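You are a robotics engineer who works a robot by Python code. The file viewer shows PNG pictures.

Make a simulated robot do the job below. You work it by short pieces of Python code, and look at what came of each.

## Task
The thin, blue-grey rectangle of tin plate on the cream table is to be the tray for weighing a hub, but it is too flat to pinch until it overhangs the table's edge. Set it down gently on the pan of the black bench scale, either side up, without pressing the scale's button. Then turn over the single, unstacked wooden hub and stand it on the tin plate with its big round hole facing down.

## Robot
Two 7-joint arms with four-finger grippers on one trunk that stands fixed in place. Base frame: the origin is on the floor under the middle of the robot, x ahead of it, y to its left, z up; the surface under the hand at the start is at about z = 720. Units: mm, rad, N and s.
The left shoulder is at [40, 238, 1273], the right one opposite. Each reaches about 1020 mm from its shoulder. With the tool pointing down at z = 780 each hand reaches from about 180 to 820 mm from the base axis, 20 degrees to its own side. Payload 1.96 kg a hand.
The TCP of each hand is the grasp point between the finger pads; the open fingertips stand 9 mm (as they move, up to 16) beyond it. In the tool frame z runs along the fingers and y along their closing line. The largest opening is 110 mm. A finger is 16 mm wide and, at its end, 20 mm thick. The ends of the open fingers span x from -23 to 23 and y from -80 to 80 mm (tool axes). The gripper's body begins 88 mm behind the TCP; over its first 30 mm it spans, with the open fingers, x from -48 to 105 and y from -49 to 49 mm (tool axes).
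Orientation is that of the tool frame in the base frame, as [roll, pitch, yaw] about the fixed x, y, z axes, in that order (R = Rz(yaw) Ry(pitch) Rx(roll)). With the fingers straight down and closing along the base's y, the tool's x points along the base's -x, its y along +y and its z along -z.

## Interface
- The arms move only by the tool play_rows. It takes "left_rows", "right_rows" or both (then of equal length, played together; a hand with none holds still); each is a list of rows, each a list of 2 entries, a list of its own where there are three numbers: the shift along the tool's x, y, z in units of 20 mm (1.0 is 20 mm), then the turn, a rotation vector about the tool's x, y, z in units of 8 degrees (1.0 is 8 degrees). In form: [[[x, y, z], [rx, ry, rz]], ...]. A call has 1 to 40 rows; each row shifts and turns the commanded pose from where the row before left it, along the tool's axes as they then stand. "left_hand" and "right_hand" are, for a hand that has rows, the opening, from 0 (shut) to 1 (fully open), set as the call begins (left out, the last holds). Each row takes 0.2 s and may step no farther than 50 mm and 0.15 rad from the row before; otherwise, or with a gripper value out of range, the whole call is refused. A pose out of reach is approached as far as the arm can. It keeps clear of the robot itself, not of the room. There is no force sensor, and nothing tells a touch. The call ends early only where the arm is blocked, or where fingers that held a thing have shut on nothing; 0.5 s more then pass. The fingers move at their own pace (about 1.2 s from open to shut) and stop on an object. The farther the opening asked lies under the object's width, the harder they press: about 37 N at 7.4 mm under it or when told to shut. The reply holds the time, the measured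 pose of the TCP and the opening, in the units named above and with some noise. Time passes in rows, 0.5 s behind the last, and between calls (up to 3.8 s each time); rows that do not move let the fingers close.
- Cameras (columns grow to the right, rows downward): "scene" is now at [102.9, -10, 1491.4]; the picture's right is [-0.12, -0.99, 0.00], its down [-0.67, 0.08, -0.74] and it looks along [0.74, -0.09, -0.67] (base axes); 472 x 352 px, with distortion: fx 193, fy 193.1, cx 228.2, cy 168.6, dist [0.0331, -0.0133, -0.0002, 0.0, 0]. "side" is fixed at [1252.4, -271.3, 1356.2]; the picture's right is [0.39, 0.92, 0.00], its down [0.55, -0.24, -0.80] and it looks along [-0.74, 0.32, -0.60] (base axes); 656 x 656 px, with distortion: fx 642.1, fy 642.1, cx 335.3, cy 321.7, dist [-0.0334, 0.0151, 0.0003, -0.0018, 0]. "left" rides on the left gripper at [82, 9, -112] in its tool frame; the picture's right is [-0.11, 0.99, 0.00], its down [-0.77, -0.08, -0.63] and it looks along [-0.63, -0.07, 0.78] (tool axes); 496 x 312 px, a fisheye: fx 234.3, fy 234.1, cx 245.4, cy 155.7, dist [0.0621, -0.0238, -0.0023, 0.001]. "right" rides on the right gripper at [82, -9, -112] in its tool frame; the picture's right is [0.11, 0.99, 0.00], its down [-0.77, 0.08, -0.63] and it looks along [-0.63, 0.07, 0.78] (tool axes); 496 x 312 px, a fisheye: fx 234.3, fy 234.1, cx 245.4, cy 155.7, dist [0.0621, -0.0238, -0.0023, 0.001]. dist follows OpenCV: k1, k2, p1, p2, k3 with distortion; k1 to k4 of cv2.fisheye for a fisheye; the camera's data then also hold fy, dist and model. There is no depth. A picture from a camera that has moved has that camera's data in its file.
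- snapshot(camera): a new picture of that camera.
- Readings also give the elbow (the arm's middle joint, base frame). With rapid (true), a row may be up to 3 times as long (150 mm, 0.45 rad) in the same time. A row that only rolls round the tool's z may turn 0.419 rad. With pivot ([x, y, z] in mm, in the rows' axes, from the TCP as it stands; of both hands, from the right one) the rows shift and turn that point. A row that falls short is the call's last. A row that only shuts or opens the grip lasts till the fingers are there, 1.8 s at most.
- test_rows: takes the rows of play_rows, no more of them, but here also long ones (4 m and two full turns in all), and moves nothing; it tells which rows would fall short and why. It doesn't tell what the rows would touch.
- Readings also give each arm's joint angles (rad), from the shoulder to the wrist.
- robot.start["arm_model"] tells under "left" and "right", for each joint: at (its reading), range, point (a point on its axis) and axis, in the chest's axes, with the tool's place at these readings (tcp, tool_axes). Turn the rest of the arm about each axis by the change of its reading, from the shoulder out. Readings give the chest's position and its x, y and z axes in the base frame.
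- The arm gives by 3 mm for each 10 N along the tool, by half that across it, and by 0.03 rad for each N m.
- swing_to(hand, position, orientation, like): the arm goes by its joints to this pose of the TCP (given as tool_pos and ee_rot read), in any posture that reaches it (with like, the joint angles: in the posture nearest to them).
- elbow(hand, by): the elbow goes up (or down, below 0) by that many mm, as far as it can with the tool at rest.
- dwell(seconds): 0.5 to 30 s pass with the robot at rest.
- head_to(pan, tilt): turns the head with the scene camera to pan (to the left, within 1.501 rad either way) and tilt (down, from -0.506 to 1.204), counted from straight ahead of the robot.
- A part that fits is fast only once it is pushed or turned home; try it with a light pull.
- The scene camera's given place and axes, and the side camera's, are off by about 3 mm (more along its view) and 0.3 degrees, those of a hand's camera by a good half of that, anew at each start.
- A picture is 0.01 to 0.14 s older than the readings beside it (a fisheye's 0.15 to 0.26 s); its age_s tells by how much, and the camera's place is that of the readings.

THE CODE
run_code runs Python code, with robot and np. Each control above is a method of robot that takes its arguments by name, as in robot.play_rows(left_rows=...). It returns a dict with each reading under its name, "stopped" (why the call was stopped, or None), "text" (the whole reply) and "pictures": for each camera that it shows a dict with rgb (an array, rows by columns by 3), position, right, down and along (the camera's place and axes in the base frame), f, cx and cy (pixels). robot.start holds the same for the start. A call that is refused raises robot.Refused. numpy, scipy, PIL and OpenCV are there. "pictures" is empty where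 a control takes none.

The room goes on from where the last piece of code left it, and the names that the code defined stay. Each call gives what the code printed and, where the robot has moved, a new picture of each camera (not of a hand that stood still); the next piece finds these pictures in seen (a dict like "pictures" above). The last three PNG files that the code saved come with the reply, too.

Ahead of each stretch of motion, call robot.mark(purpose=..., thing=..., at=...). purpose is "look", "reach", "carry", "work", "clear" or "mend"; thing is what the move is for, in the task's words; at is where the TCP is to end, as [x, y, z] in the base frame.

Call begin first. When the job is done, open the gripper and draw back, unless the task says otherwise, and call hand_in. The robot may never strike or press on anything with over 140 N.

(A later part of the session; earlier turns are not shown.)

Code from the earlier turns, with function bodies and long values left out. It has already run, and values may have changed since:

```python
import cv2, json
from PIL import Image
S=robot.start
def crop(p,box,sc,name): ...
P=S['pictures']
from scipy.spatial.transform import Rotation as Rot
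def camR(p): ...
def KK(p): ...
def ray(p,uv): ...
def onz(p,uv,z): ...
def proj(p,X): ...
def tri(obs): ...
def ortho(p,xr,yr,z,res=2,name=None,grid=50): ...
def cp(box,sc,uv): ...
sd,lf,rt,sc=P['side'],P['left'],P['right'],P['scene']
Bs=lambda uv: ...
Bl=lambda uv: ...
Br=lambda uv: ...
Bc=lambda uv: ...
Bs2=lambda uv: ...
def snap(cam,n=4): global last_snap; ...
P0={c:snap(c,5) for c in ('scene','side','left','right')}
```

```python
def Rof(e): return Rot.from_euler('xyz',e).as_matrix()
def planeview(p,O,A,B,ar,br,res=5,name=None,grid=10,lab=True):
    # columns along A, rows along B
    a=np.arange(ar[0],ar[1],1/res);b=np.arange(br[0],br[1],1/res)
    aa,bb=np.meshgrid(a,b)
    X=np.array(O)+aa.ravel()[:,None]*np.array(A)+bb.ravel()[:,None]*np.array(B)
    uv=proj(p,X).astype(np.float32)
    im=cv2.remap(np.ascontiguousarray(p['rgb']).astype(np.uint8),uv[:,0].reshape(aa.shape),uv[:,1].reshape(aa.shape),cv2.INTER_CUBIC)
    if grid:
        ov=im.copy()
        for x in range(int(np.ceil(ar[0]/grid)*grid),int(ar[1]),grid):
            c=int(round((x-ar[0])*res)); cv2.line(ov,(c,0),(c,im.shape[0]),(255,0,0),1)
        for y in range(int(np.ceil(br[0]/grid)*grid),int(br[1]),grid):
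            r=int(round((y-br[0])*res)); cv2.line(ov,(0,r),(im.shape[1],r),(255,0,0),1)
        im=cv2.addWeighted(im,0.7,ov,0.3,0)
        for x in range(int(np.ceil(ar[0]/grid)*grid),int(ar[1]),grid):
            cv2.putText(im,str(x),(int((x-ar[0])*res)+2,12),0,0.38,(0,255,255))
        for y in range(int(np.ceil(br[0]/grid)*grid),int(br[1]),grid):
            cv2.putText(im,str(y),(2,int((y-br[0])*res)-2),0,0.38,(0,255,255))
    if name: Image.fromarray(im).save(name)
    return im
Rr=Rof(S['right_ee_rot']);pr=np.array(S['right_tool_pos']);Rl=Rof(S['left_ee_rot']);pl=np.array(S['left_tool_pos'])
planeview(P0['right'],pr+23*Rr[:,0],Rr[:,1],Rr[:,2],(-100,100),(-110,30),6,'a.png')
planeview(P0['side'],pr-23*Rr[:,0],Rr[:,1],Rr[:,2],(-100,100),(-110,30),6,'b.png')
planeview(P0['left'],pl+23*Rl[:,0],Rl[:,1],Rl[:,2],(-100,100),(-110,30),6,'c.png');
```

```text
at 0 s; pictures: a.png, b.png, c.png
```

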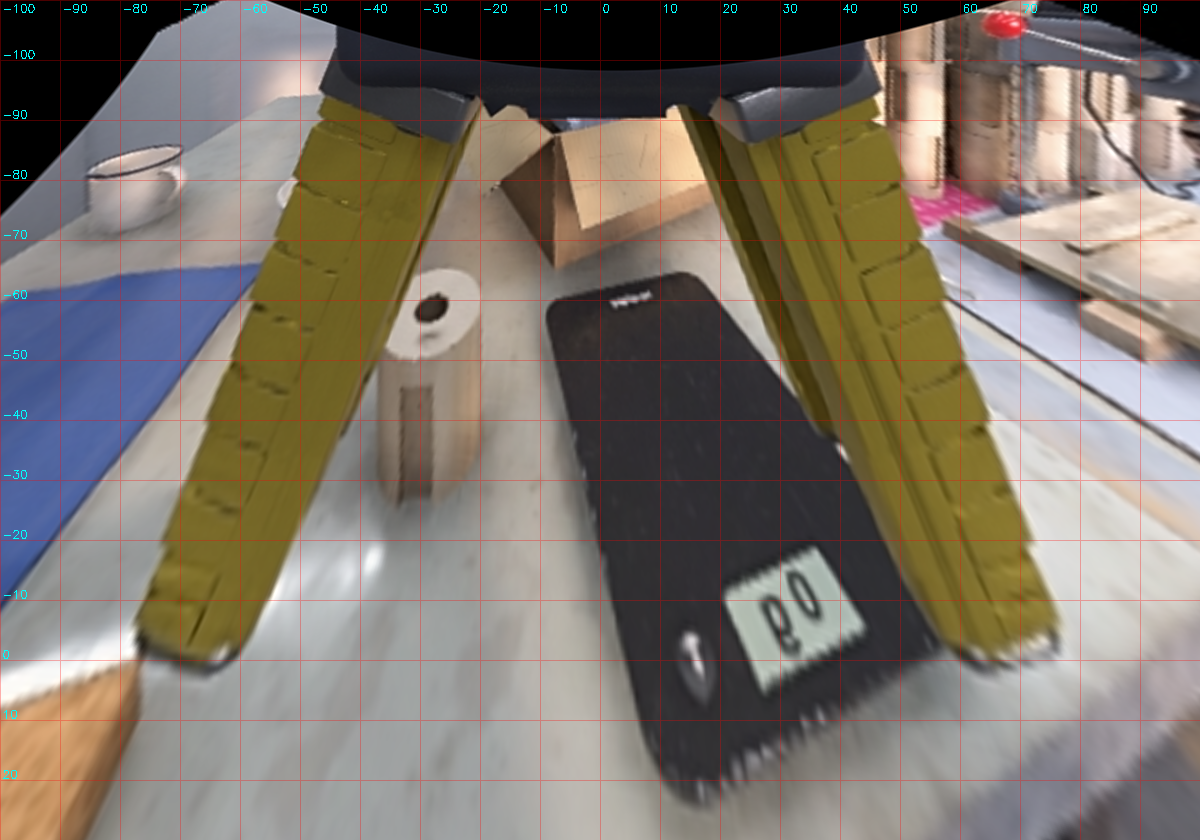

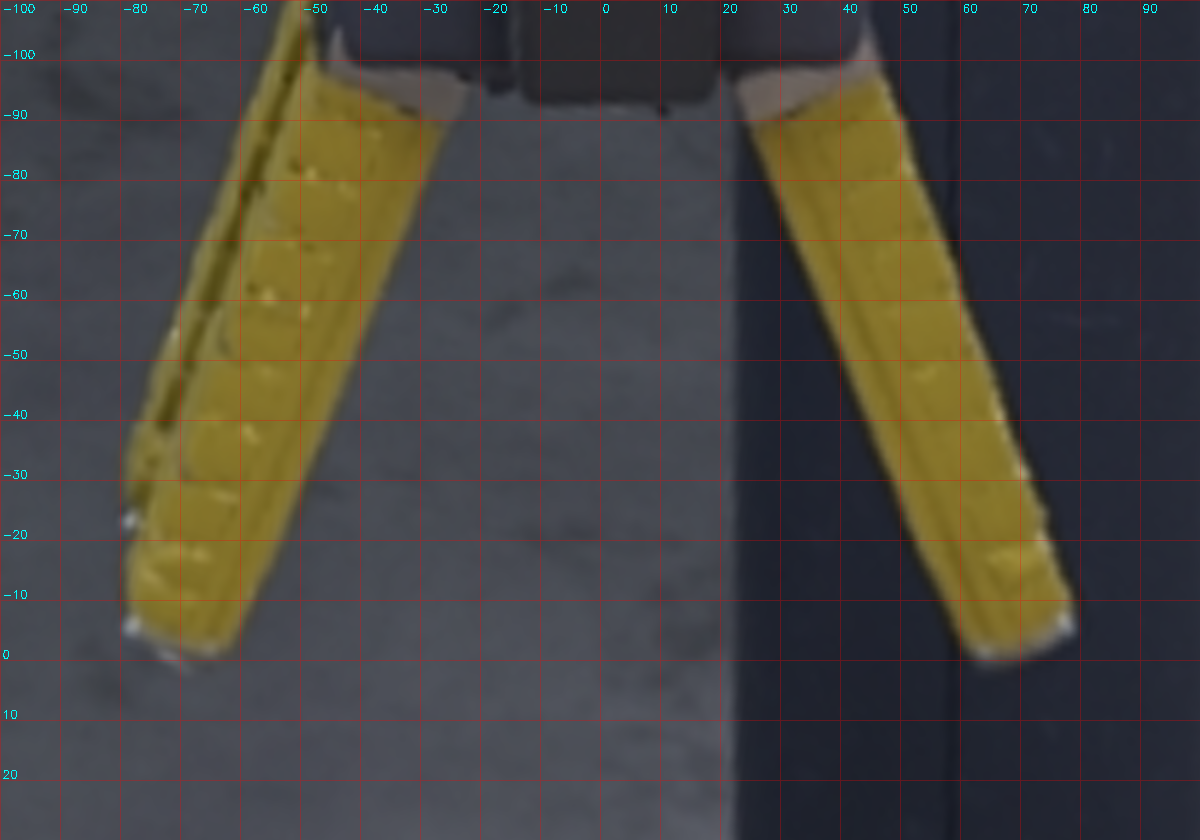

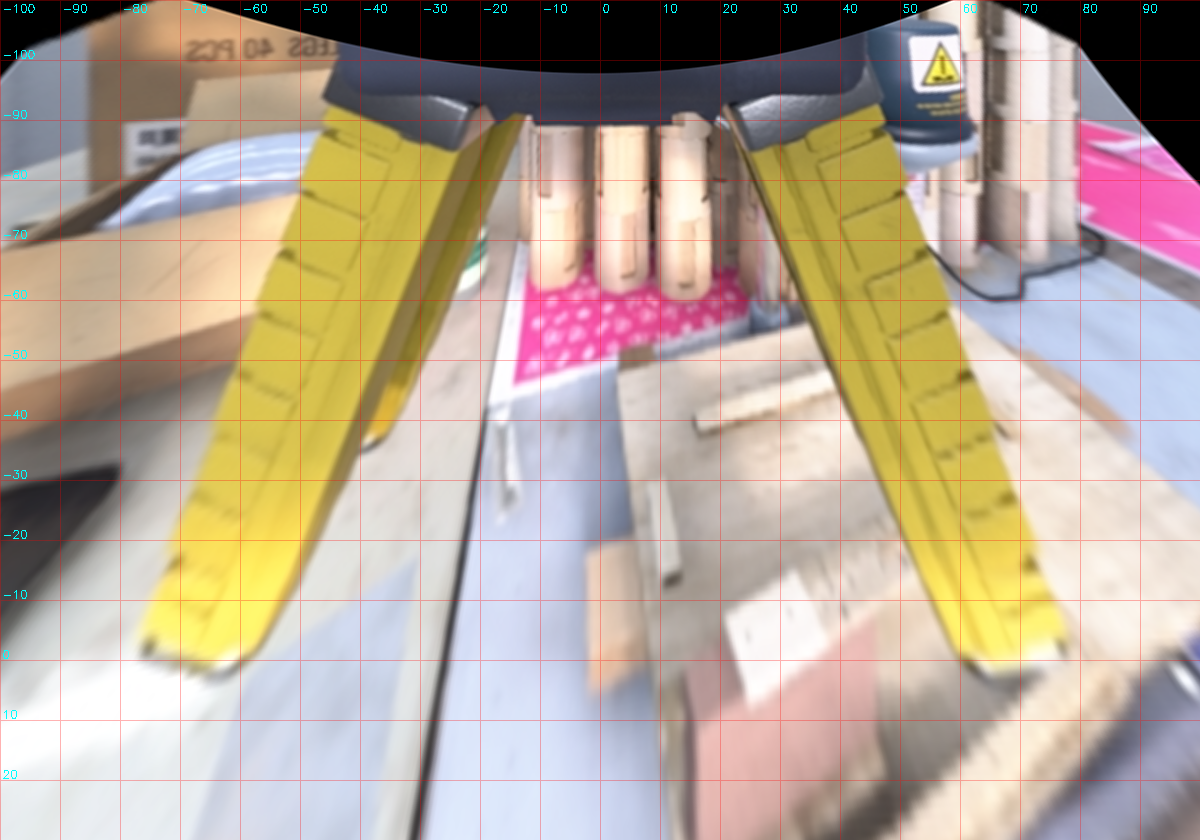

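```python
from scipy.optimize import least_squares
AM=S['arm_model'];CH=np.array([0,0,1273.2])
def fk(h,q):
    m=AM[h];R=np.eye(3);t=np.zeros(3);pts=[]
    for i in range(7):
        a=np.array(m['axis'][i]);a=a/np.linalg.norm(a);p=np.array(m['point'][i])
        pts.append(R@p+t+CH)
        Ri=Rot.from_rotvec(a*(q[i]-m['at'][i])).as_matrix()
        t=t+R@(p-Ri@p);R=R@Ri
    return R@np.array(m['tcp'])+t+CH,R@np.array(m['tool_axes']).T,np.array(pts)
def ik(h,p,R,q0,w=0.5):
    lo,hi=np.array(AM[h]['range']).T
    q0=np.clip(q0,lo+0.03,hi-0.03)
    def f(q):
        a,b,_=fk(h,q)
        return np.r_[a-p,300*Rot.from_matrix(b@R.T).as_rotvec(),w*(q-q0)]
    r=least_squares(f,q0,bounds=(lo+0.02,hi-0.02))
    return r.x,np.linalg.norm(r.fun[:6])
for h in('left','right'):
    print(h,[x.round(2) for x in fk(h,np.zeros(7))])
ims=[planeview(P0[c],(0,0,723),(0,-1,0),(-1,0,0),(-290,-110),(-830,-610),4,None,20) for c in('side','left')]
Image.fromarray(np.hstack(ims)).save('a.png')
ims=[planeview(P0[c],(0,0,741),(0,-1,0),(-1,0,0),(-30,210),(-870,-570),2.4,None,20) for c in('side','left','right')]
Image.fromarray(np.hstack(ims)).save('b.png')
ims=[planeview(P0[c],(0,0,818),(0,-1,0),(-1,0,0),(220,340),(-820,-610),4,None,20) for c in('side','right')]
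Image.fromarray(np.hstack(ims)).save('c.png')
```

```text
left [array([ 40.06, 238.27, 259.32]), array([[-1., -0.,  0.],
       [-0.,  1.,  0.],
       [-0.,  0., -1.]]), array([[  40.  ,  161.1 , 1273.2 ],
       [  40.  ,  238.3 , 1273.2 ],
       [  39.98,  238.29, 1140.39],
       [  73.07,  238.34,  830.69],
       [  40.  ,  238.26,  720.81],
       [  40.08,  238.26,  487.22],
       [  40.08,  238.25,  432.22]])]
right [array([  40.18, -238.2 ,  259.27]), array([[-1., -0.,  0.],
       [-0.,  1.,  0.],
       [-0.,  0., -1.]]), array([[  40.  , -161.1 , 1273.2 ],
       [  40.  , -238.3 , 1273.2 ],
       [  40.05, -238.31, 1140.46],
       [  73.15, -238.2 ,  830.65],
       [  40.05, -238.25,  720.7 ],
       [  40.04, -238.17,  487.17],
       [  40.11, -238.19,  432.17]])]
at 0 s; pictures: a.png, b.png, c.png
```

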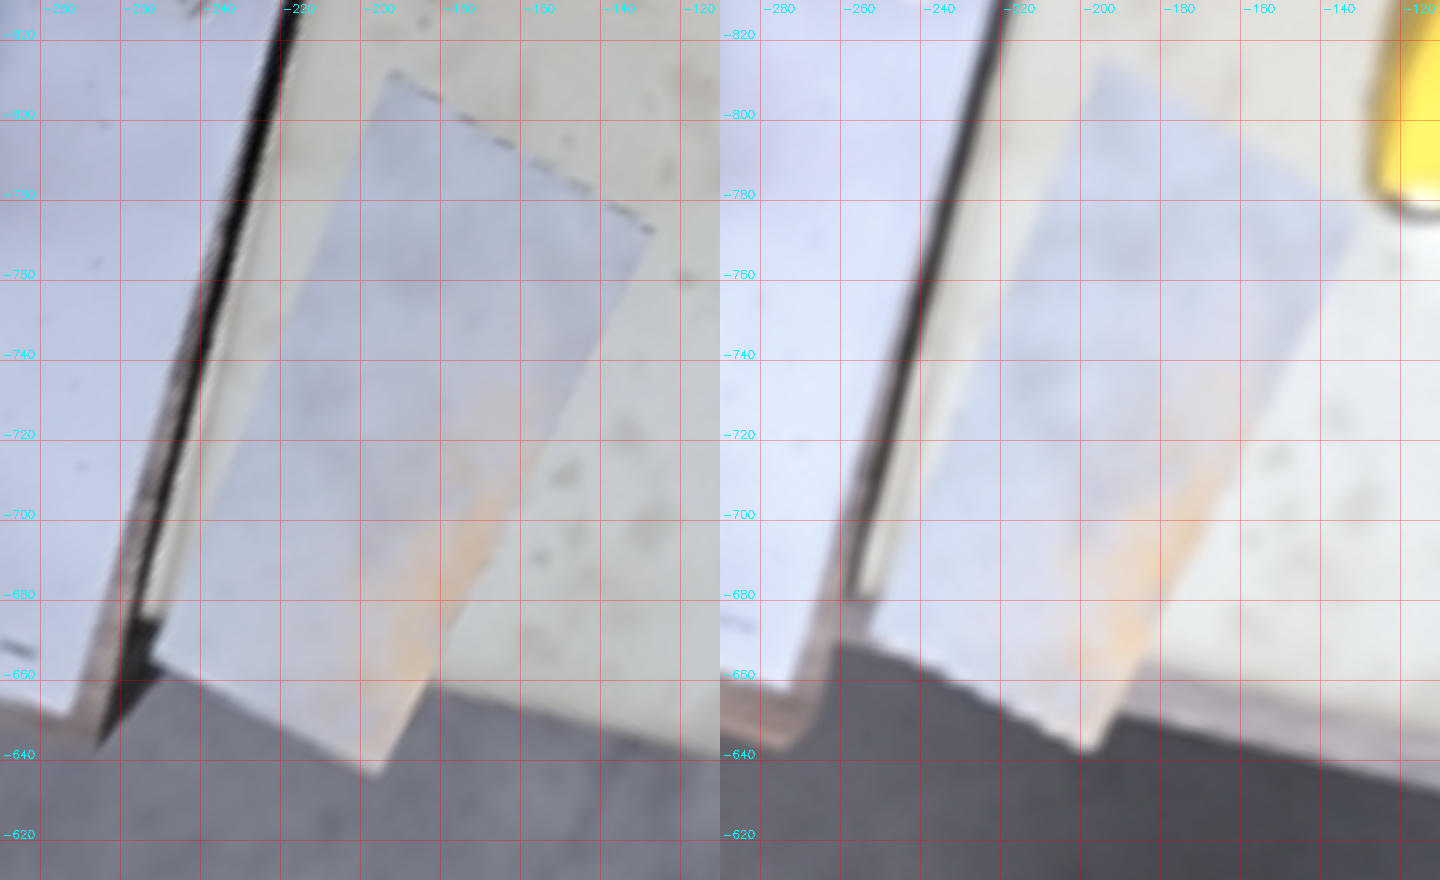

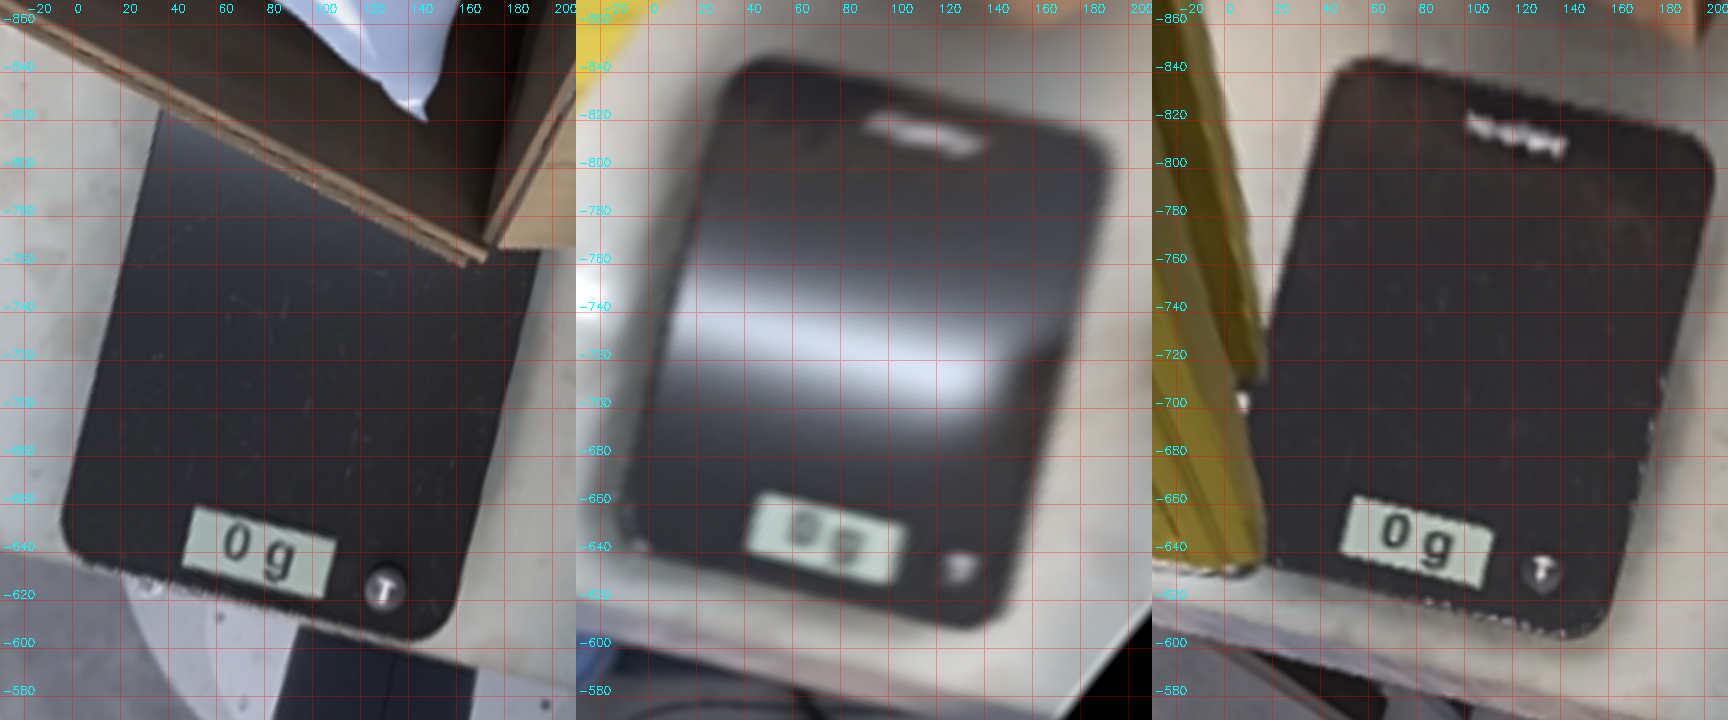

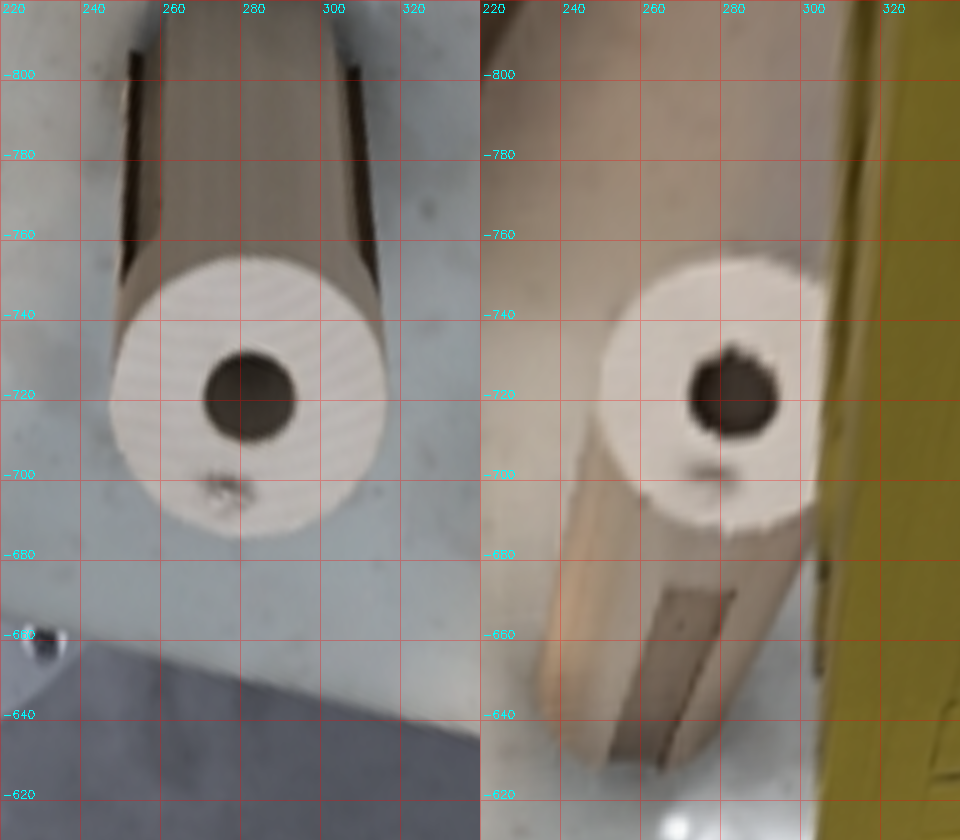

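```python
def pv(c,z,a0,b0,res,px,off=0):
    X=np.array([-(b0+px[1]/res),-(a0+(px[0]-off)/res),z]); return tuple(proj(P0[c],X)[0])
A_=lambda c,px:(c,pv(c,723,-290,-830,4,px,0 if c=='side' else 720))
B_=lambda c,px:(c,pv(c,741,-30,-870,2.4,px,{'side':0,'left':576,'right':1152}[c]))
C_=lambda c,px:(c,pv(c,818,220,-820,4,px,{'side':0,'right':480}[c]))
F={'NR':('t',[A_('side',(377,778)),A_('left',(1092,754)),('right',cp((0,0),3,(1291,406)))]),
'NL':('t',[A_('side',(149,658)),A_('left',(868,638)),('right',cp((0,0),3,(1318,449)))]),
'FL':('t',[A_('side',(392,72)),A_('left',(1103,55)),('scene',Bc((215,402)))]),
'FR':('t',[A_('side',(656,233)),A_('left',(1362,215)),('scene',Bc((274,422)))]),
'sp1':('t',[A_('side',(566,473)),A_('left',(1278,457))]),
'sp2':('t',[A_('side',(655,515)),A_('left',(1367,498))]),
'ed':('t',[A_('side',(430,680)),A_('left',(1143,657))]),
'd1':('s',[B_('side',(195,505)),B_('left',(760,490)),B_('right',(1354,495))]),
'd2':('s',[B_('side',(336,540)),B_('left',(908,525)),B_('right',(1495,530))]),
'd3':('s',[B_('side',(323,600)),B_('left',(893,587)),B_('right',(1481,590))]),
'd4':('s',[B_('side',(181,565)),B_('left',(745,549)),B_('right',(1339,553))]),
'but':('f',[B_('side',(384,590)),B_('left',(960,567)),B_('right',(1543,570)),('scene',Bc((544,501)))]),
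'logo':('s',[B_('left',(925,135)),B_('right',(1516,136)),('scene',Bc((506,362)))]),
'dc':('s',[B_('side',(259,552.5)),B_('left',(826.5,538)),B_('right',(1417,542)),('scene',Bc((486,496)))]),
'hub':('f',[C_('side',(249,397)),C_('right',(734,394))]),
}
def adj(p,d):
    q=dict(p);R=Rot.from_rotvec(d[3:]).as_matrix()@camR(p)
    q['position']=np.array(p['position'])+d[:3];q['right'],q['down'],q['along']=R.T;return q
cams=['scene','side','left','right'];sig={'scene':(2,0.004),'side':(2,0.004),'left':(1.2,0.0025),'right':(1.2,0.0025)}
names=list(F);X0=np.array([tri([(P0[c],uv) for c,uv in F[n][1]])[0] for n in names])
def res(x):
    D=x[:24].reshape(4,6);zt,zs=x[24:26];X=x[26:].reshape(-1,3);r=[]
    Q={c:adj(P0[c],D[i]) for i,c in enumerate(cams)}
    for i,c in enumerate(cams): r+=list(D[i,:3]/sig[c][0])+list(D[i,3:]/sig[c][1])
    for n,p in zip(names,X):
        if F[n][0]=='t': r.append((p[2]-zt)/0.3)
        if F[n][0]=='s': r.append((p[2]-zs)/0.3)
        for c,uv in F[n][1]: r+=list((proj(Q[c],p)[0]-uv)/0.35)
    return np.array(r)
r=least_squares(res,np.r_[np.zeros(24),723,741,X0.ravel()],x_scale='jac')
cov=np.linalg.inv(r.jac.T@r.jac)
print(r.cost,len(r.fun),r.x[24:26],np.sqrt(np.diag(cov))[24:26]);print(r.x[:24].reshape(4,6).round(4))
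for n,p in zip(names,r.x[26:].reshape(-1,3)):print(n,p.round(1))
DC={c:r.x[:24].reshape(4,6)[i] for i,c in enumerate(cams)}
Q0={c:adj(P0[c],DC[c]) for c in cams}
s3=lambda uv:cp((0,0),3,uv)
print('pole base',onz(Q0['scene'],s3((897,1000)),40))
for z in (700,800,900,950,1000,1100): print(z,'fan hub',onz(Q0['scene'],s3((1075,785)),z).round(),'rim top',onz(Q0['scene'],s3((1140,541)),z).round(), 'left',onz(Q0['scene'],s3((1005,740)),z).round(),'side',onz(Q0['side'],(33,205),z).round(),onz(Q0['side'],(2,165),z).round())
print('fan hub',tri([(Q0['scene'],s3((1075,785))),(Q0['side'],(0,160))]))
print('box corner',tri([(Q0['scene'],Bc((570,225))),(Q0['side'],(252,488)),(Q0['right'],s3((675,810)))]))
print('flap corner',tri([(Q0['scene'],Bc((556,308))),(Q0['left'],Bl((197,782))),(Q0['right'],s3((722,668)))]))
print('flap cornerL',tri([(Q0['scene'],Bc((330,252))),(Q0['side'],(545,507))]),tri([(Q0['scene'],Bc((342,172))),(Q0['side'],(545,507))]))
print('right flap',tri([(Q0['scene'],Bc((578,228))),(Q0['side'],(248,496))]),tri([(Q0['right'],s3((548,703))),(Q0['side'],(170,519))]))
```

```text
17.505974360755385 123 [720.79427577 738.92886253] [1.58491783 1.49650596]
[[-5.8240e-01 -1.9660e+00 -9.0500e-02 -4.1000e-03  1.6000e-03 -5.8000e-03]
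 [ 1.4148e+00  1.0830e-01  1.5700e-02 -8.0000e-04 -4.2000e-03 -8.0000e-04]
 [-2.7890e-01 -5.6940e-01  2.2900e-01 -1.0000e-04  2.0000e-04 -2.9000e-03]
 [-2.0800e-02  1.2381e+00 -2.0210e-01  1.0000e-04  8.0000e-04  3.5000e-03]]
NR [640.9 195.4 720.9]
NL [670.9 251.6 720.8]
FL [816.5 191.9 720.8]
FR [776.3 126.3 720.8]
sp1 [716.1 148.3 720.7]
sp2 [705.7 126.  720.7]
ed [665.3 182.2 720.8]
d1 [664.4 -51.2 738.8]
d2 [ 649.8 -110.4  739. ]
d3 [ 624.5 -104.8  738.9]
d4 [639.7 -45.2 738.9]
but [ 631.7 -130.9  741.4]
logo [ 813.9 -119.1  739. ]
dc [644.6 -77.9 738.9]
hub [ 724.  -282.2  815.3]
pole base [ 249.75755465 -443.5313741    40.        ]
700 fan hub [ 363. -566.  700.] rim top [ 767. -966.  700.] left [ 431. -508.  700.] side [-210. -380.  700.] [-479. -442.  700.]
800 fan hub [ 330. -496.  800.] rim top [ 683. -845.  800.] left [ 389. -445.  800.] side [  13. -364.  800.] [-215. -416.  800.]
900 fan hub [ 297. -426.  900.] rim top [ 599. -725.  900.] left [ 348. -382.  900.] side [ 236. -347.  900.] [  49. -390.  900.]
950 fan hub [ 281. -391.  950.] rim top [ 557. -664.  950.] left [ 327. -351.  950.] side [ 348. -339.  950.] [ 181. -377.  950.]
1000 fan hub [ 264. -356. 1000.] rim top [ 515. -604. 1000.] left [ 306. -320. 1000.] side [ 459. -330. 1000.] [ 313. -364. 1000.]
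1100 fan hub [ 231. -286. 1100.] rim top [ 431. -484. 1100.] left [ 265. -257. 1100.] side [ 682. -314. 1100.] [ 577. -338. 1100.]
fan hub (array([ 267.9, -367. ,  988.9]), [array([ 1.1, -0.2]), array([1.9, 0.8])])
box corner (array([ 872.9, -190.7,  874.5]), [array([-0.3,  0.1]), array([ 0.4, -0.5]), array([-1.1, -0. ])])
flap corner (array([ 833.4, -169.6,  795.4]), [array([-0.9,  0.2]), array([-0.6,  0.4]), array([-2.1, -0.4])])
flap cornerL (array([959.9,  75.4, 802.3]), [array([-2.5, -1.2]), array([-14.4,   5.2])]) (array([998.8,  42.6, 874.5]), [array([-0.4, -0.2]), array([-2.8,  1.1])])
right flap (array([ 875.3, -198.9,  868.5]), [array([-0.5, -0. ]), array([-2.8,  0.4])]) (array([ 840.5, -268.2,  827.2]), [array([0.1, 0. ]), array([-0.2,  0. ])])
at 0 s; pictures: none, as the robot has not moved
```

```python
crop(P0['scene'],(310,150,472,352),6,'a.png');crop(P0['side'],(0,0,140,330),3,'b.png');crop(P0['left'],(0,0,496,312),3,'c.png')
```

```text
at 0 s; pictures: a.png, b.png, c.png
```

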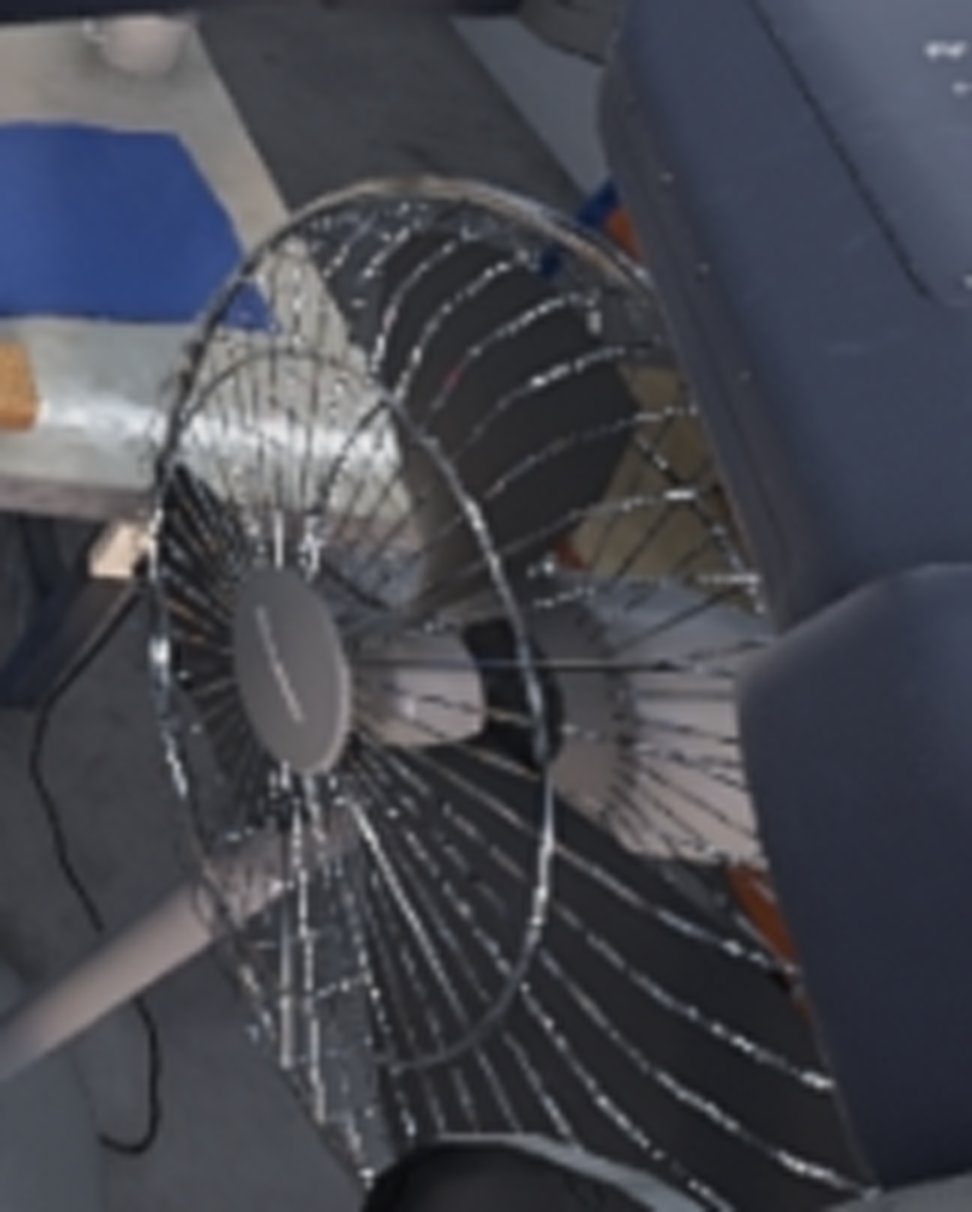

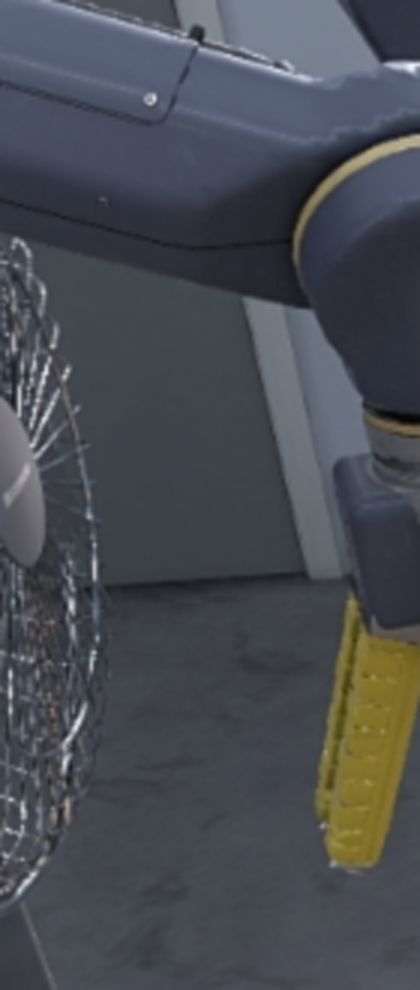

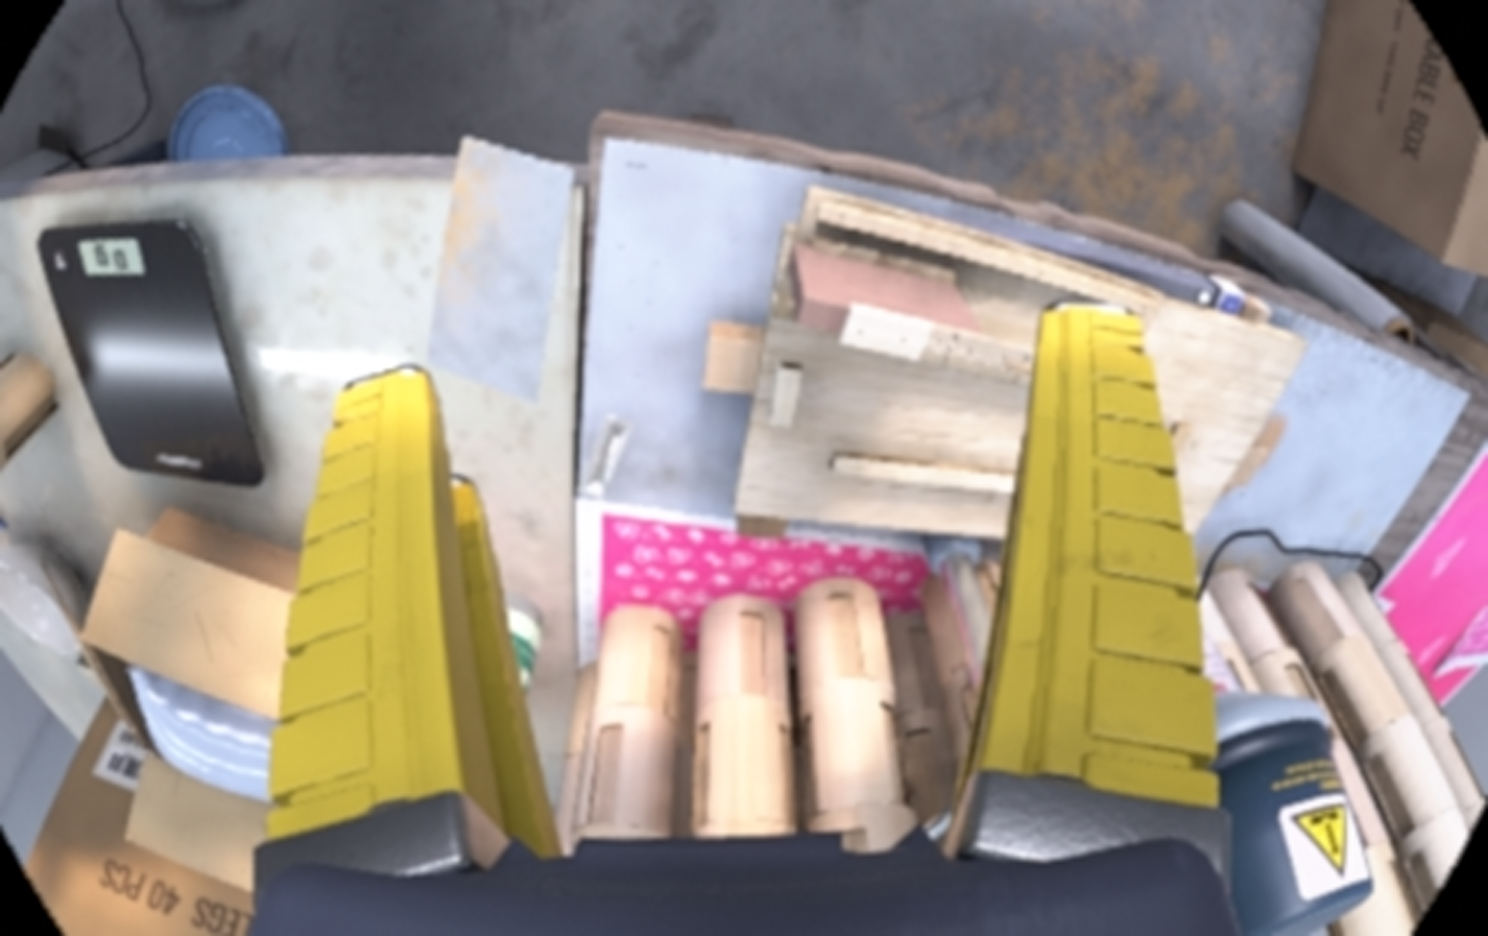

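```python
f6=lambda uv:cp((310,150),6,uv)
rim=[(150,560),(165,450),(200,340),(280,230),(350,190),(430,183),(520,210),(600,255),(160,680),(190,830)]
ring=[(175,420),(230,370),(290,350),(380,390),(470,500),(530,660),(548,830),(520,990),(440,1065),(330,1040),(220,900),(175,760)]
H=np.array([268,-367,989.])
def fr(x):
    n=np.array([np.cos(x[0])*np.cos(x[1]),np.sin(x[0])*np.cos(x[1]),np.sin(x[1])]);r=[]
    for pts,d,R in((rim,x[2],x[3]),(ring,x[4],x[5])):
        c=H-n*d
        for uv in pts:
            dd=ray(Q0['scene'],f6(uv));o=Q0['scene']['position'];X=o+dd*((c-o)@n)/(dd@n);r.append(np.linalg.norm(X-c)-R)
    return r
r=least_squares(fr,[1.5,0,60,200,10,140]);print(r.x,np.round(r.fun))
print('left table corner',tri([(Q0['side'],Bs((492,153))),(Q0['left'],Bl((985,115)))]))
print('paper corner',tri([(Q0['side'],Bs((526,160))),(Q0['left'],Bl((1008,130)))]))
print('block',tri([(Q0['side'],Bs((893,303))),(Q0['left'],Bl((1183,463)))]))
print('jig top',tri([(Q0['side'],(605,301)),(Q0['left'],s3((850,318)))]))
print('pink top',tri([(Q0['side'],(591,305)),(Q0['left'],s3((803,300)))]))
for uv in [(810,186),(1306,338),(738,515)]: print('jig',onz(Q0['left'],s3(uv),770))
print('bottle',onz(Q0['scene'],Bc((297,262)),721),'red',onz(Q0['scene'],Bc((319,323)),721))
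for uv in [(172,152),(362,192),(345,300),(175,255)]: print('cork',onz(Q0['right'],s3(uv),750))
for uv in [(640,610),(740,598),(840,582)]: print('stack base',onz(Q0['left'],s3(uv),730))
# table frame
e1=np.array([665.3,182.2]); e2=onz(Q0['side'],Bs2((0,176)),720.7)[:2]; print(e2,np.degrees(np.arctan2(*(e1-e2))))
```

```text
[ 1.32909591e+00  1.87864427e-03  3.63482738e+01  2.06140900e+02
 -1.78645284e-01  1.31161042e+02] [ 4. -2. -3. -1.  2.  1. -0. -0.  0.  0.  6. -1.  0.  0.  1.  0. -1. -0.
 -1. -0.  1. -5.]
left table corner (array([650.5, 264.7, 721.7]), [array([0.6, 0.1]), array([-0.5, -0.3])])
paper corner (array([657. , 271.7, 721.9]), [array([0., 0.]), array([-0., -0.])])
block (array([771.6, 312.7, 743.1]), [array([-0.,  0.]), array([0., 0.])])
jig top (array([721.4, 380.2, 829.9]), [array([ 0.9, -0.2]), array([-0.8, -0.6])])
pink top (array([714.7, 361.7, 823.4]), [array([ 0.6, -0.1]), array([-0.5, -0.4])])
jig [682.0032776  372.14993918 770.        ]
jig [780.82892323 685.53481764 770.        ]
jig [883.160572   316.38963995 770.        ]
bottle [1032.82636385  110.17492581  721.        ] red [920.47634516  82.66770282 721.        ]
cork [ 543.99694514 -467.13707008  750.        ]
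cork [ 569.74747555 -357.39710498  750.        ]
cork [ 626.16155208 -376.05783766  750.        ]
cork [ 600.45011678 -481.03906246  750.        ]
stack base [1016.07105441  221.89745592  730.        ]
stack base [1009.29550146  304.15438059  730.        ]
stack base [999.76715956 383.3708501  730.        ]
[ 530.87054266 -359.88881186] 13.927488816145507
at 0 s; pictures: none, as the robot has not moved
```

```python
from scipy.interpolate import CubicSpline, PchipInterpolator
from scipy.spatial.transform import RotationSpline, Slerp
TY=np.radians(-13.9);U=np.array([np.cos(TY),np.sin(TY),0]);V=np.array([-np.sin(TY),np.cos(TY),0]);Z=np.array([0,0,1.])
W=lambda u,v,z:u*U+v*V+z*Z
uvz=lambda p:np.array([p@U,p@V,p[2]]).round(1)
def ori(yaw,pitch,roll):
    # yaw: heading of fingers (base, deg); pitch: down from level; roll 0: camera underneath, 90: camera on the left, -90: on the right, 180: on top
    y,p=np.radians([yaw,pitch]);z=np.array([np.cos(y)*np.cos(p),np.sin(y)*np.cos(p),-np.sin(p)]);yy=np.array([-np.sin(y),np.cos(y),0])
    return np.array([np.cross(yy,z),yy,z]).T@Rot.from_euler('z',roll,degrees=True).as_matrix()
CMD={'left':(np.array([667.6,340.0,980.5]),Rof([np.pi,0,np.pi])),'right':(np.array([554.5,-188.6,934.5]),Rof([np.pi,0,np.pi]))}
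def path(start,wps,vmax=40,wmax=0.135,n=None,ease=True):
    ps=[start[0]]+[np.array(w[0],float) for w in wps];Rs=Rot.from_matrix([start[1]]+[w[1] for w in wps])
    d=[max(np.linalg.norm(ps[i+1]-ps[i])/vmax,(Rs[i].inv()*Rs[i+1]).magnitude()/wmax,1e-3) for i in range(len(wps))]
    t=np.r_[0,np.cumsum(d)]
    if len(wps)==1: fp=lambda s:ps[0]+(ps[1]-ps[0])*(np.array(s)/t[-1])[:,None]; frr=Slerp(t,Rs)
    else:
        fp=PchipInterpolator(t,np.array(ps))
        qs=Rs.as_quat()
        for i in range(1,len(qs)):
            if qs[i]@qs[i-1]<0: qs[i]*=-1
        fq=PchipInterpolator(t,qs);frr=lambda s:Rot.from_quat(fq(s))
    s=np.linspace(0,t[-1],600);pp=fp(s);rr=frr(s)
    c=np.r_[0,np.cumsum(np.maximum(np.linalg.norm(np.diff(pp,axis=0),axis=1)/vmax,(rr[:-1].inv()*rr[1:]).magnitude()/wmax)+1e-9)]
    if n is None: n=int(np.ceil(c[-1]+(2 if ease else 0)))
    k=np.arange(n);w=np.minimum(1,np.minimum(k+1,n-k)/3.) if ease else np.ones(n)
    ss=np.clip(np.interp(np.cumsum(w)/w.sum()*c[-1],c,s),0,t[-1])
    return list(zip(fp(ss),frr(ss).as_matrix()))
def rows(start,poses):
    p,R=start;out=[]
    for q,Q in poses:
        out.append([(R.T@(q-p)/20).tolist(),(Rot.from_matrix(R.T@Q).as_rotvec()/np.radians(8)).tolist()]);p,R=q,Q
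    return out
LAST=S
def show(r):
    for h in('left','right'):
        p=np.array(r[h+'_tool_pos']);R=Rof(r[h+'_ee_rot'])
        print(h,'uvz',uvz(p),'err',(p-CMD[h][0]).round(1),np.degrees(Rot.from_matrix(R@CMD[h][1].T).as_rotvec()).round(2),'w',r[h+'_width'],'q',r[h+'_joint angles'],'elb',r[h+'_elbow'])
    print('stopped',r['stopped'],'t',r['clock'])
def play(left=None,right=None,lh=None,rh=None):
    global LAST
    kw={}
    if left: kw['left_rows']=rows(CMD['left'],left)
    if right: kw['right_rows']=rows(CMD['right'],right)
    if lh is not None: kw['left_hand']=lh
    if rh is not None: kw['right_hand']=rh
    r=robot.play_rows(**kw)
    if left: CMD['left']=left[-1]
    if right: CMD['right']=right[-1]
    LAST=r;show(r)
    if r['stopped']: print(r['text'])
    return r
def simq(h,poses,q=None,every=3):
    q=np.array(LAST[h+'_joint angles']) if q is None else q
    for i,(p,R) in enumerate(poses):
        q,e=ik(h,p,R,q)
        if every and(i%every==0 or i==len(poses)-1): print(i,uvz(p),q.round(2),round(e,1),'elb',fk(h,q)[2][3].round())
    return q
for roll in(-90,90):
    Rg=ori(-24,10,roll)
    pth=path(CMD['left'],[(W(545,420,850),ori(-15,45,roll*.55)),(W(535,374,732),Rg)])
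    print(roll,len(pth));q=simq('left',pth)
    print(robot.test_rows(left_rows=rows(CMD['left'],pth))['text'])
    p2=path(pth[-1],[(W(600,350,820),Rg),(W(740,150,830),ori(-104,35,roll))]);simq('left',p2,q)
```

```text
-90 16
0 [565.4 487.4 975.6] [ 1.15  0.73 -1.03  1.48  1.97 -2.16  1.4 ] 0.0 elb [ 365.  512. 1145.]
3 [557.6 463.4 935. ] [ 0.91  0.8  -0.9   1.75  1.55 -1.81  1.52] 0.0 elb [ 310.  538. 1089.]
6 [549.  435.1 881.7] [ 0.6   0.81 -0.77  1.91  1.03 -1.41  1.69] 0.0 elb [ 241.  542. 1020.]
9 [541.4 405.5 816.7] [ 0.3   0.72 -0.62  1.87  0.63 -0.94  1.79] 0.0 elb [167. 515. 950.]
12 [536.9 384.8 763.7] [ 0.1   0.58 -0.49  1.69  0.42 -0.36  1.73] 0.0 elb [108. 468. 900.]
15 [535. 374. 732.] [ 0.08  0.51 -0.51  1.49  0.36  0.08  1.66] 0.0 elb [ 99. 442. 883.]
every row is in reach
0 [541.9 372.2 742.5] [ 0.09  0.51 -0.51  1.51  0.37  0.05  1.67] 0.0 elb [102. 441. 883.]
3 [600.4 349.7 820.1] [ 0.19  0.46 -0.47  1.63  0.43 -0.23  1.75] 0.0 elb [144. 420. 882.]
6 [673.1 280.9 827.3] [ 0.61  0.56 -1.02  1.43  0.64 -0.1   1.75] 0.0 elb [279. 449. 964.]
9 [705.8 234.5 829.1] [ 1.2   0.48 -1.93  1.16  0.53  0.37  2.09] 0.0 elb [ 414.  415. 1114.]
12 [726.1 193.1 829.8] [ 1.33  0.2  -2.33  0.74  0.19  0.94  2.31] 0.0 elb [ 461.  302. 1148.]
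15 [738.7 155.  830. ] [ 1.22 -0.04 -2.28  0.17 -0.36  1.52  2.3 ] 23.8 elb [ 447.  194. 1102.]
16 [740. 150. 830.] [ 1.22 -0.05 -2.11  0.17 -0.57  1.54  2.31] 29.9 elb [ 448.  189. 1105.]
90 20
0 [565.7 488.4 977.4] [ 1.15  0.72 -1.03  1.46  1.98 -2.19  1.35] 0.0 elb [ 367.  510. 1147.]
3 [560.1 471.6 950.3] [ 0.99  0.76 -0.92  1.66  1.7  -2.01  1.03] 0.0 elb [ 333.  524. 1103.]
6 [553.9 451.9 915.1] [ 0.8   0.8  -0.85  1.83  1.36 -1.72  0.65] 0.0 elb [ 289.  537. 1060.]
9 [547.8 430.7 872.9] [ 0.62  0.83 -0.84  1.91  0.98 -1.34  0.28] 0.0 elb [ 241.  548. 1028.]
12 [542.1 408.  822.5] [ 0.44  0.83 -0.87  1.88  0.51 -0.9   0.  ] 0.0 elb [195. 548. 996.]
15 [538.  389.8 776.3] [ 0.26  0.74 -0.8   1.74 -0.07 -0.49 -0.16] 0.0 elb [150. 520. 948.]
18 [535.3 375.7 736.9] [ 0.06  0.51 -0.48  1.53 -0.59  0.01 -0.47] 0.0 elb [ 95. 439. 881.]
19 [535. 374. 732.] [ 0.05  0.46 -0.43  1.49 -0.64  0.09 -0.54] 0.0 elb [ 90. 425. 873.]
every row is in reach
0 [541.9 372.2 742.5] [ 0.07  0.48 -0.46  1.51 -0.62  0.05 -0.51] 0.0 elb [ 97. 431. 878.]
3 [600.4 349.7 820.1] [ 0.28  0.58 -0.69  1.63 -0.39 -0.24 -0.41] 0.0 elb [170. 463. 914.]
6 [673.1 280.9 827.3] [ 0.68  0.59 -1.14  1.43 -0.26 -0.09 -0.43] 0.0 elb [292. 458. 982.]
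9 [705.8 234.5 829.1] [ 1.03  0.51 -1.57  1.17 -0.33  0.33 -0.39] 0.0 elb [ 384.  425. 1065.]
12 [726.1 193.1 829.8] [ 1.18  0.28 -1.78  0.74 -0.52  0.92 -0.53] 0.0 elb [ 439.  329. 1101.]
15 [738.7 155.  830. ] [ 1.18 -0.03 -1.63  0.17 -1.03  1.54 -0.78] 23.7 elb [ 447.  194. 1102.]
16 [740. 150. 830.] [ 1.17 -0.04 -1.44  0.17 -1.27  1.57 -0.78] 29.8 elb [ 448.  189. 1105.]
at 0 s; pictures: scene, side
```

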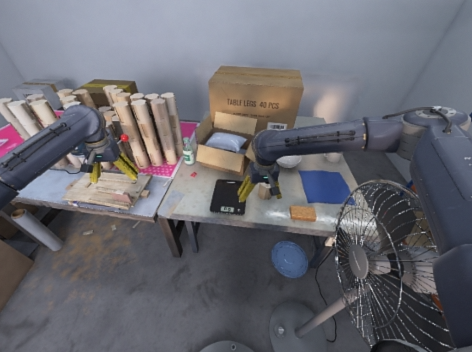

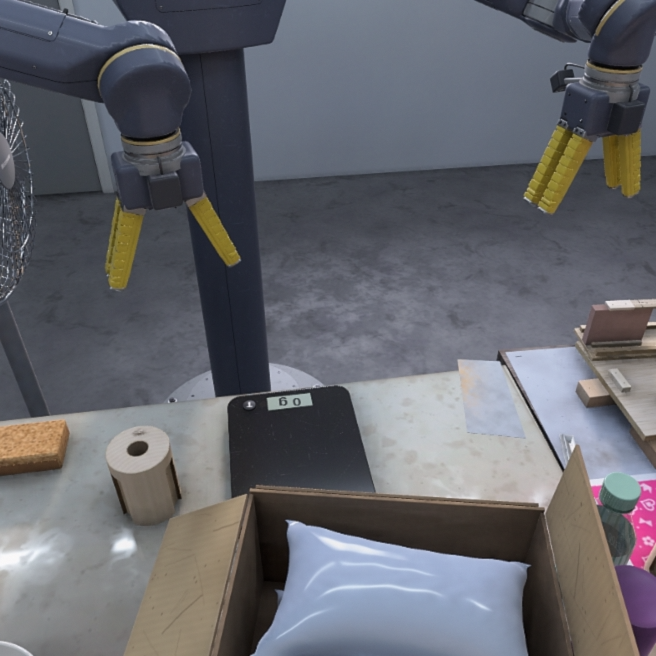

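```python
BOX={'table':((602,1400),(-900,408),(685,720.7)),'ltable':((568,1400),(413,1500),(680,722)),'jig':((572,790),(500,860),(720,832)),
'scale':((622,836),(0,160),(720,739)),'box':((848,1150),(-62,340),(720,878)),'cork':((635,705),(-335,-205),(720,752))}
def handpts(w=110):
    pts=[]
    for x in(-23,23):
        for s in(-1,1):
            for t in np.linspace(0,1,6): pts.append([x,s*(48+t*(w/2+22-48)),-90+t*102])
    for x in(-48,0,48):
        for y in(-49,0,49):
            for z in(-88,-120,-150): pts.append([x,y,z])
    for x in (75,105):
      for y in(-25,25):
        for z in(-95,-140): pts.append([x,y,z])
    for z in(-190,-228,-260):
        for a in np.arange(8)*np.pi/4: pts.append([52*np.cos(a),52*np.sin(a),z])
    return np.array(pts,float)
def clear(poses,w=110,boxes=None):
    hp=handpts(w);out={}
    for i,(p,R) in enumerate(poses):
        X=(hp@R.T+p)@np.array([U,V,Z]).T
        for n,b in (boxes or BOX).items():
            b=np.array(b);d=np.maximum(b[:,0]-X,X-b[:,1]);dd=np.linalg.norm(np.maximum(d,0),axis=1)+np.minimum(d.max(1),0)
            if n not in out or dd.min()<out[n][0]: out[n]=(round(dd.min(),1),i,tuple(hp[dd.argmin()].round()))
    return {k:(float(v[0]),v[1],[int(a) for a in v[2]]) for k,v in out.items() if v[0]<80}
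Rg=ori(-14,0,90)
pth=path(CMD['left'],[(W(538,410,830),ori(-12,42,55)),(W(542,365,721.5),Rg)])
print(len(pth),clear(pth,35));print(robot.test_rows(left_rows=rows(CMD['left'],pth))['text'])
robot.mark(purpose='reach',thing='tin plate',at=W(588,365,721).tolist())
r=play(left=pth,lh=0.25)
```

```text
20 {'table': (48.1, 19, [23, -40, 12]), 'ltable': (28.7, 19, [23, -40, 12]), 'jig': (45.3, 10, [23, 40, 12])}
every row is in reach
left uvz [541.  365.3 721.8] err [-0.9  0.5  0.3] [-0.14 -0.07 -0.14] w 28.3 q [-0.012, -0.023, 0.148, 1.36, -1.22, 0.518, -0.677] elb [66.8, 235.5, 832.7]
right uvz [583.9 -50.3 934.5] err [ 0.2 -0.5  0. ] [0.03 0.06 0.03] w 110.0 q [1.576, 0.658, -1.881, 1.862, 1.927, -1.515, 1.658] elb [408.6, -483.9, 1264.5]
stopped None t 4.7
at 5 s; pictures: scene, left, side
```

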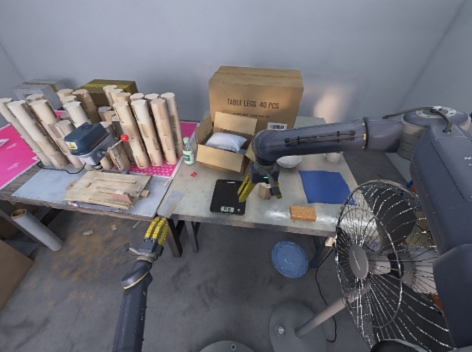

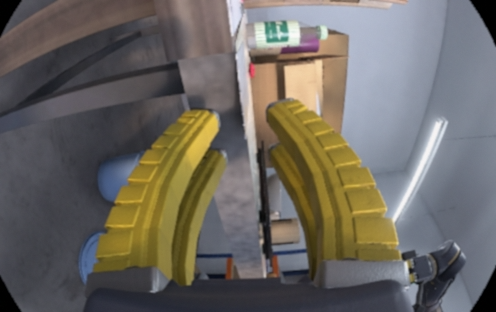

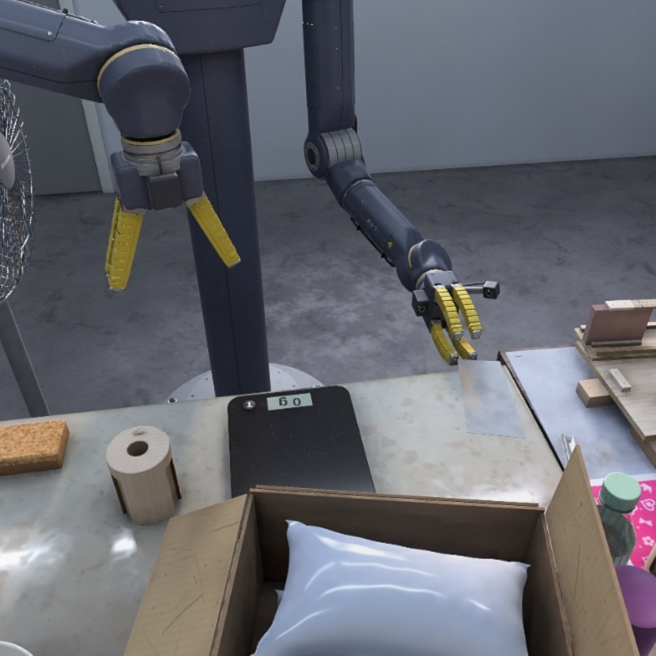

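```python
DT={h:(Rof(S[h+'_ee_rot']).T@DC[h][:3],Rof(S[h+'_ee_rot']).T@DC[h][3:]) for h in('left','right')}
def look(c,n=3):
    p=snap(c,n)
    if c in DT:
        R=Rof(LAST[c+'_ee_rot']);return adj(p,np.r_[R@DT[c][0],R@DT[c][1]])
    return adj(p,DC[c])
def cur(h): return np.array(LAST[h+'_tool_pos']),Rof(LAST[h+'_ee_rot'])
L1=look('left');S1=look('side')
p,R=cur('left');print(R.T@(L1['position']-p),L1['position'])
planeview(L1,p+22*R[:,0],R[:,1],R[:,2],(-70,70),(-110,50),6,'a.png')
crop(L1,(150,0,340,220),5,'b.png');crop(S1,(400,260,540,400),7,'c.png')
```

```text
[  81.30786265    8.29445667 -112.4123219 ] [523.74680625 330.92554568 729.72988233]
at 5 s; pictures: a.png, b.png, c.png
```

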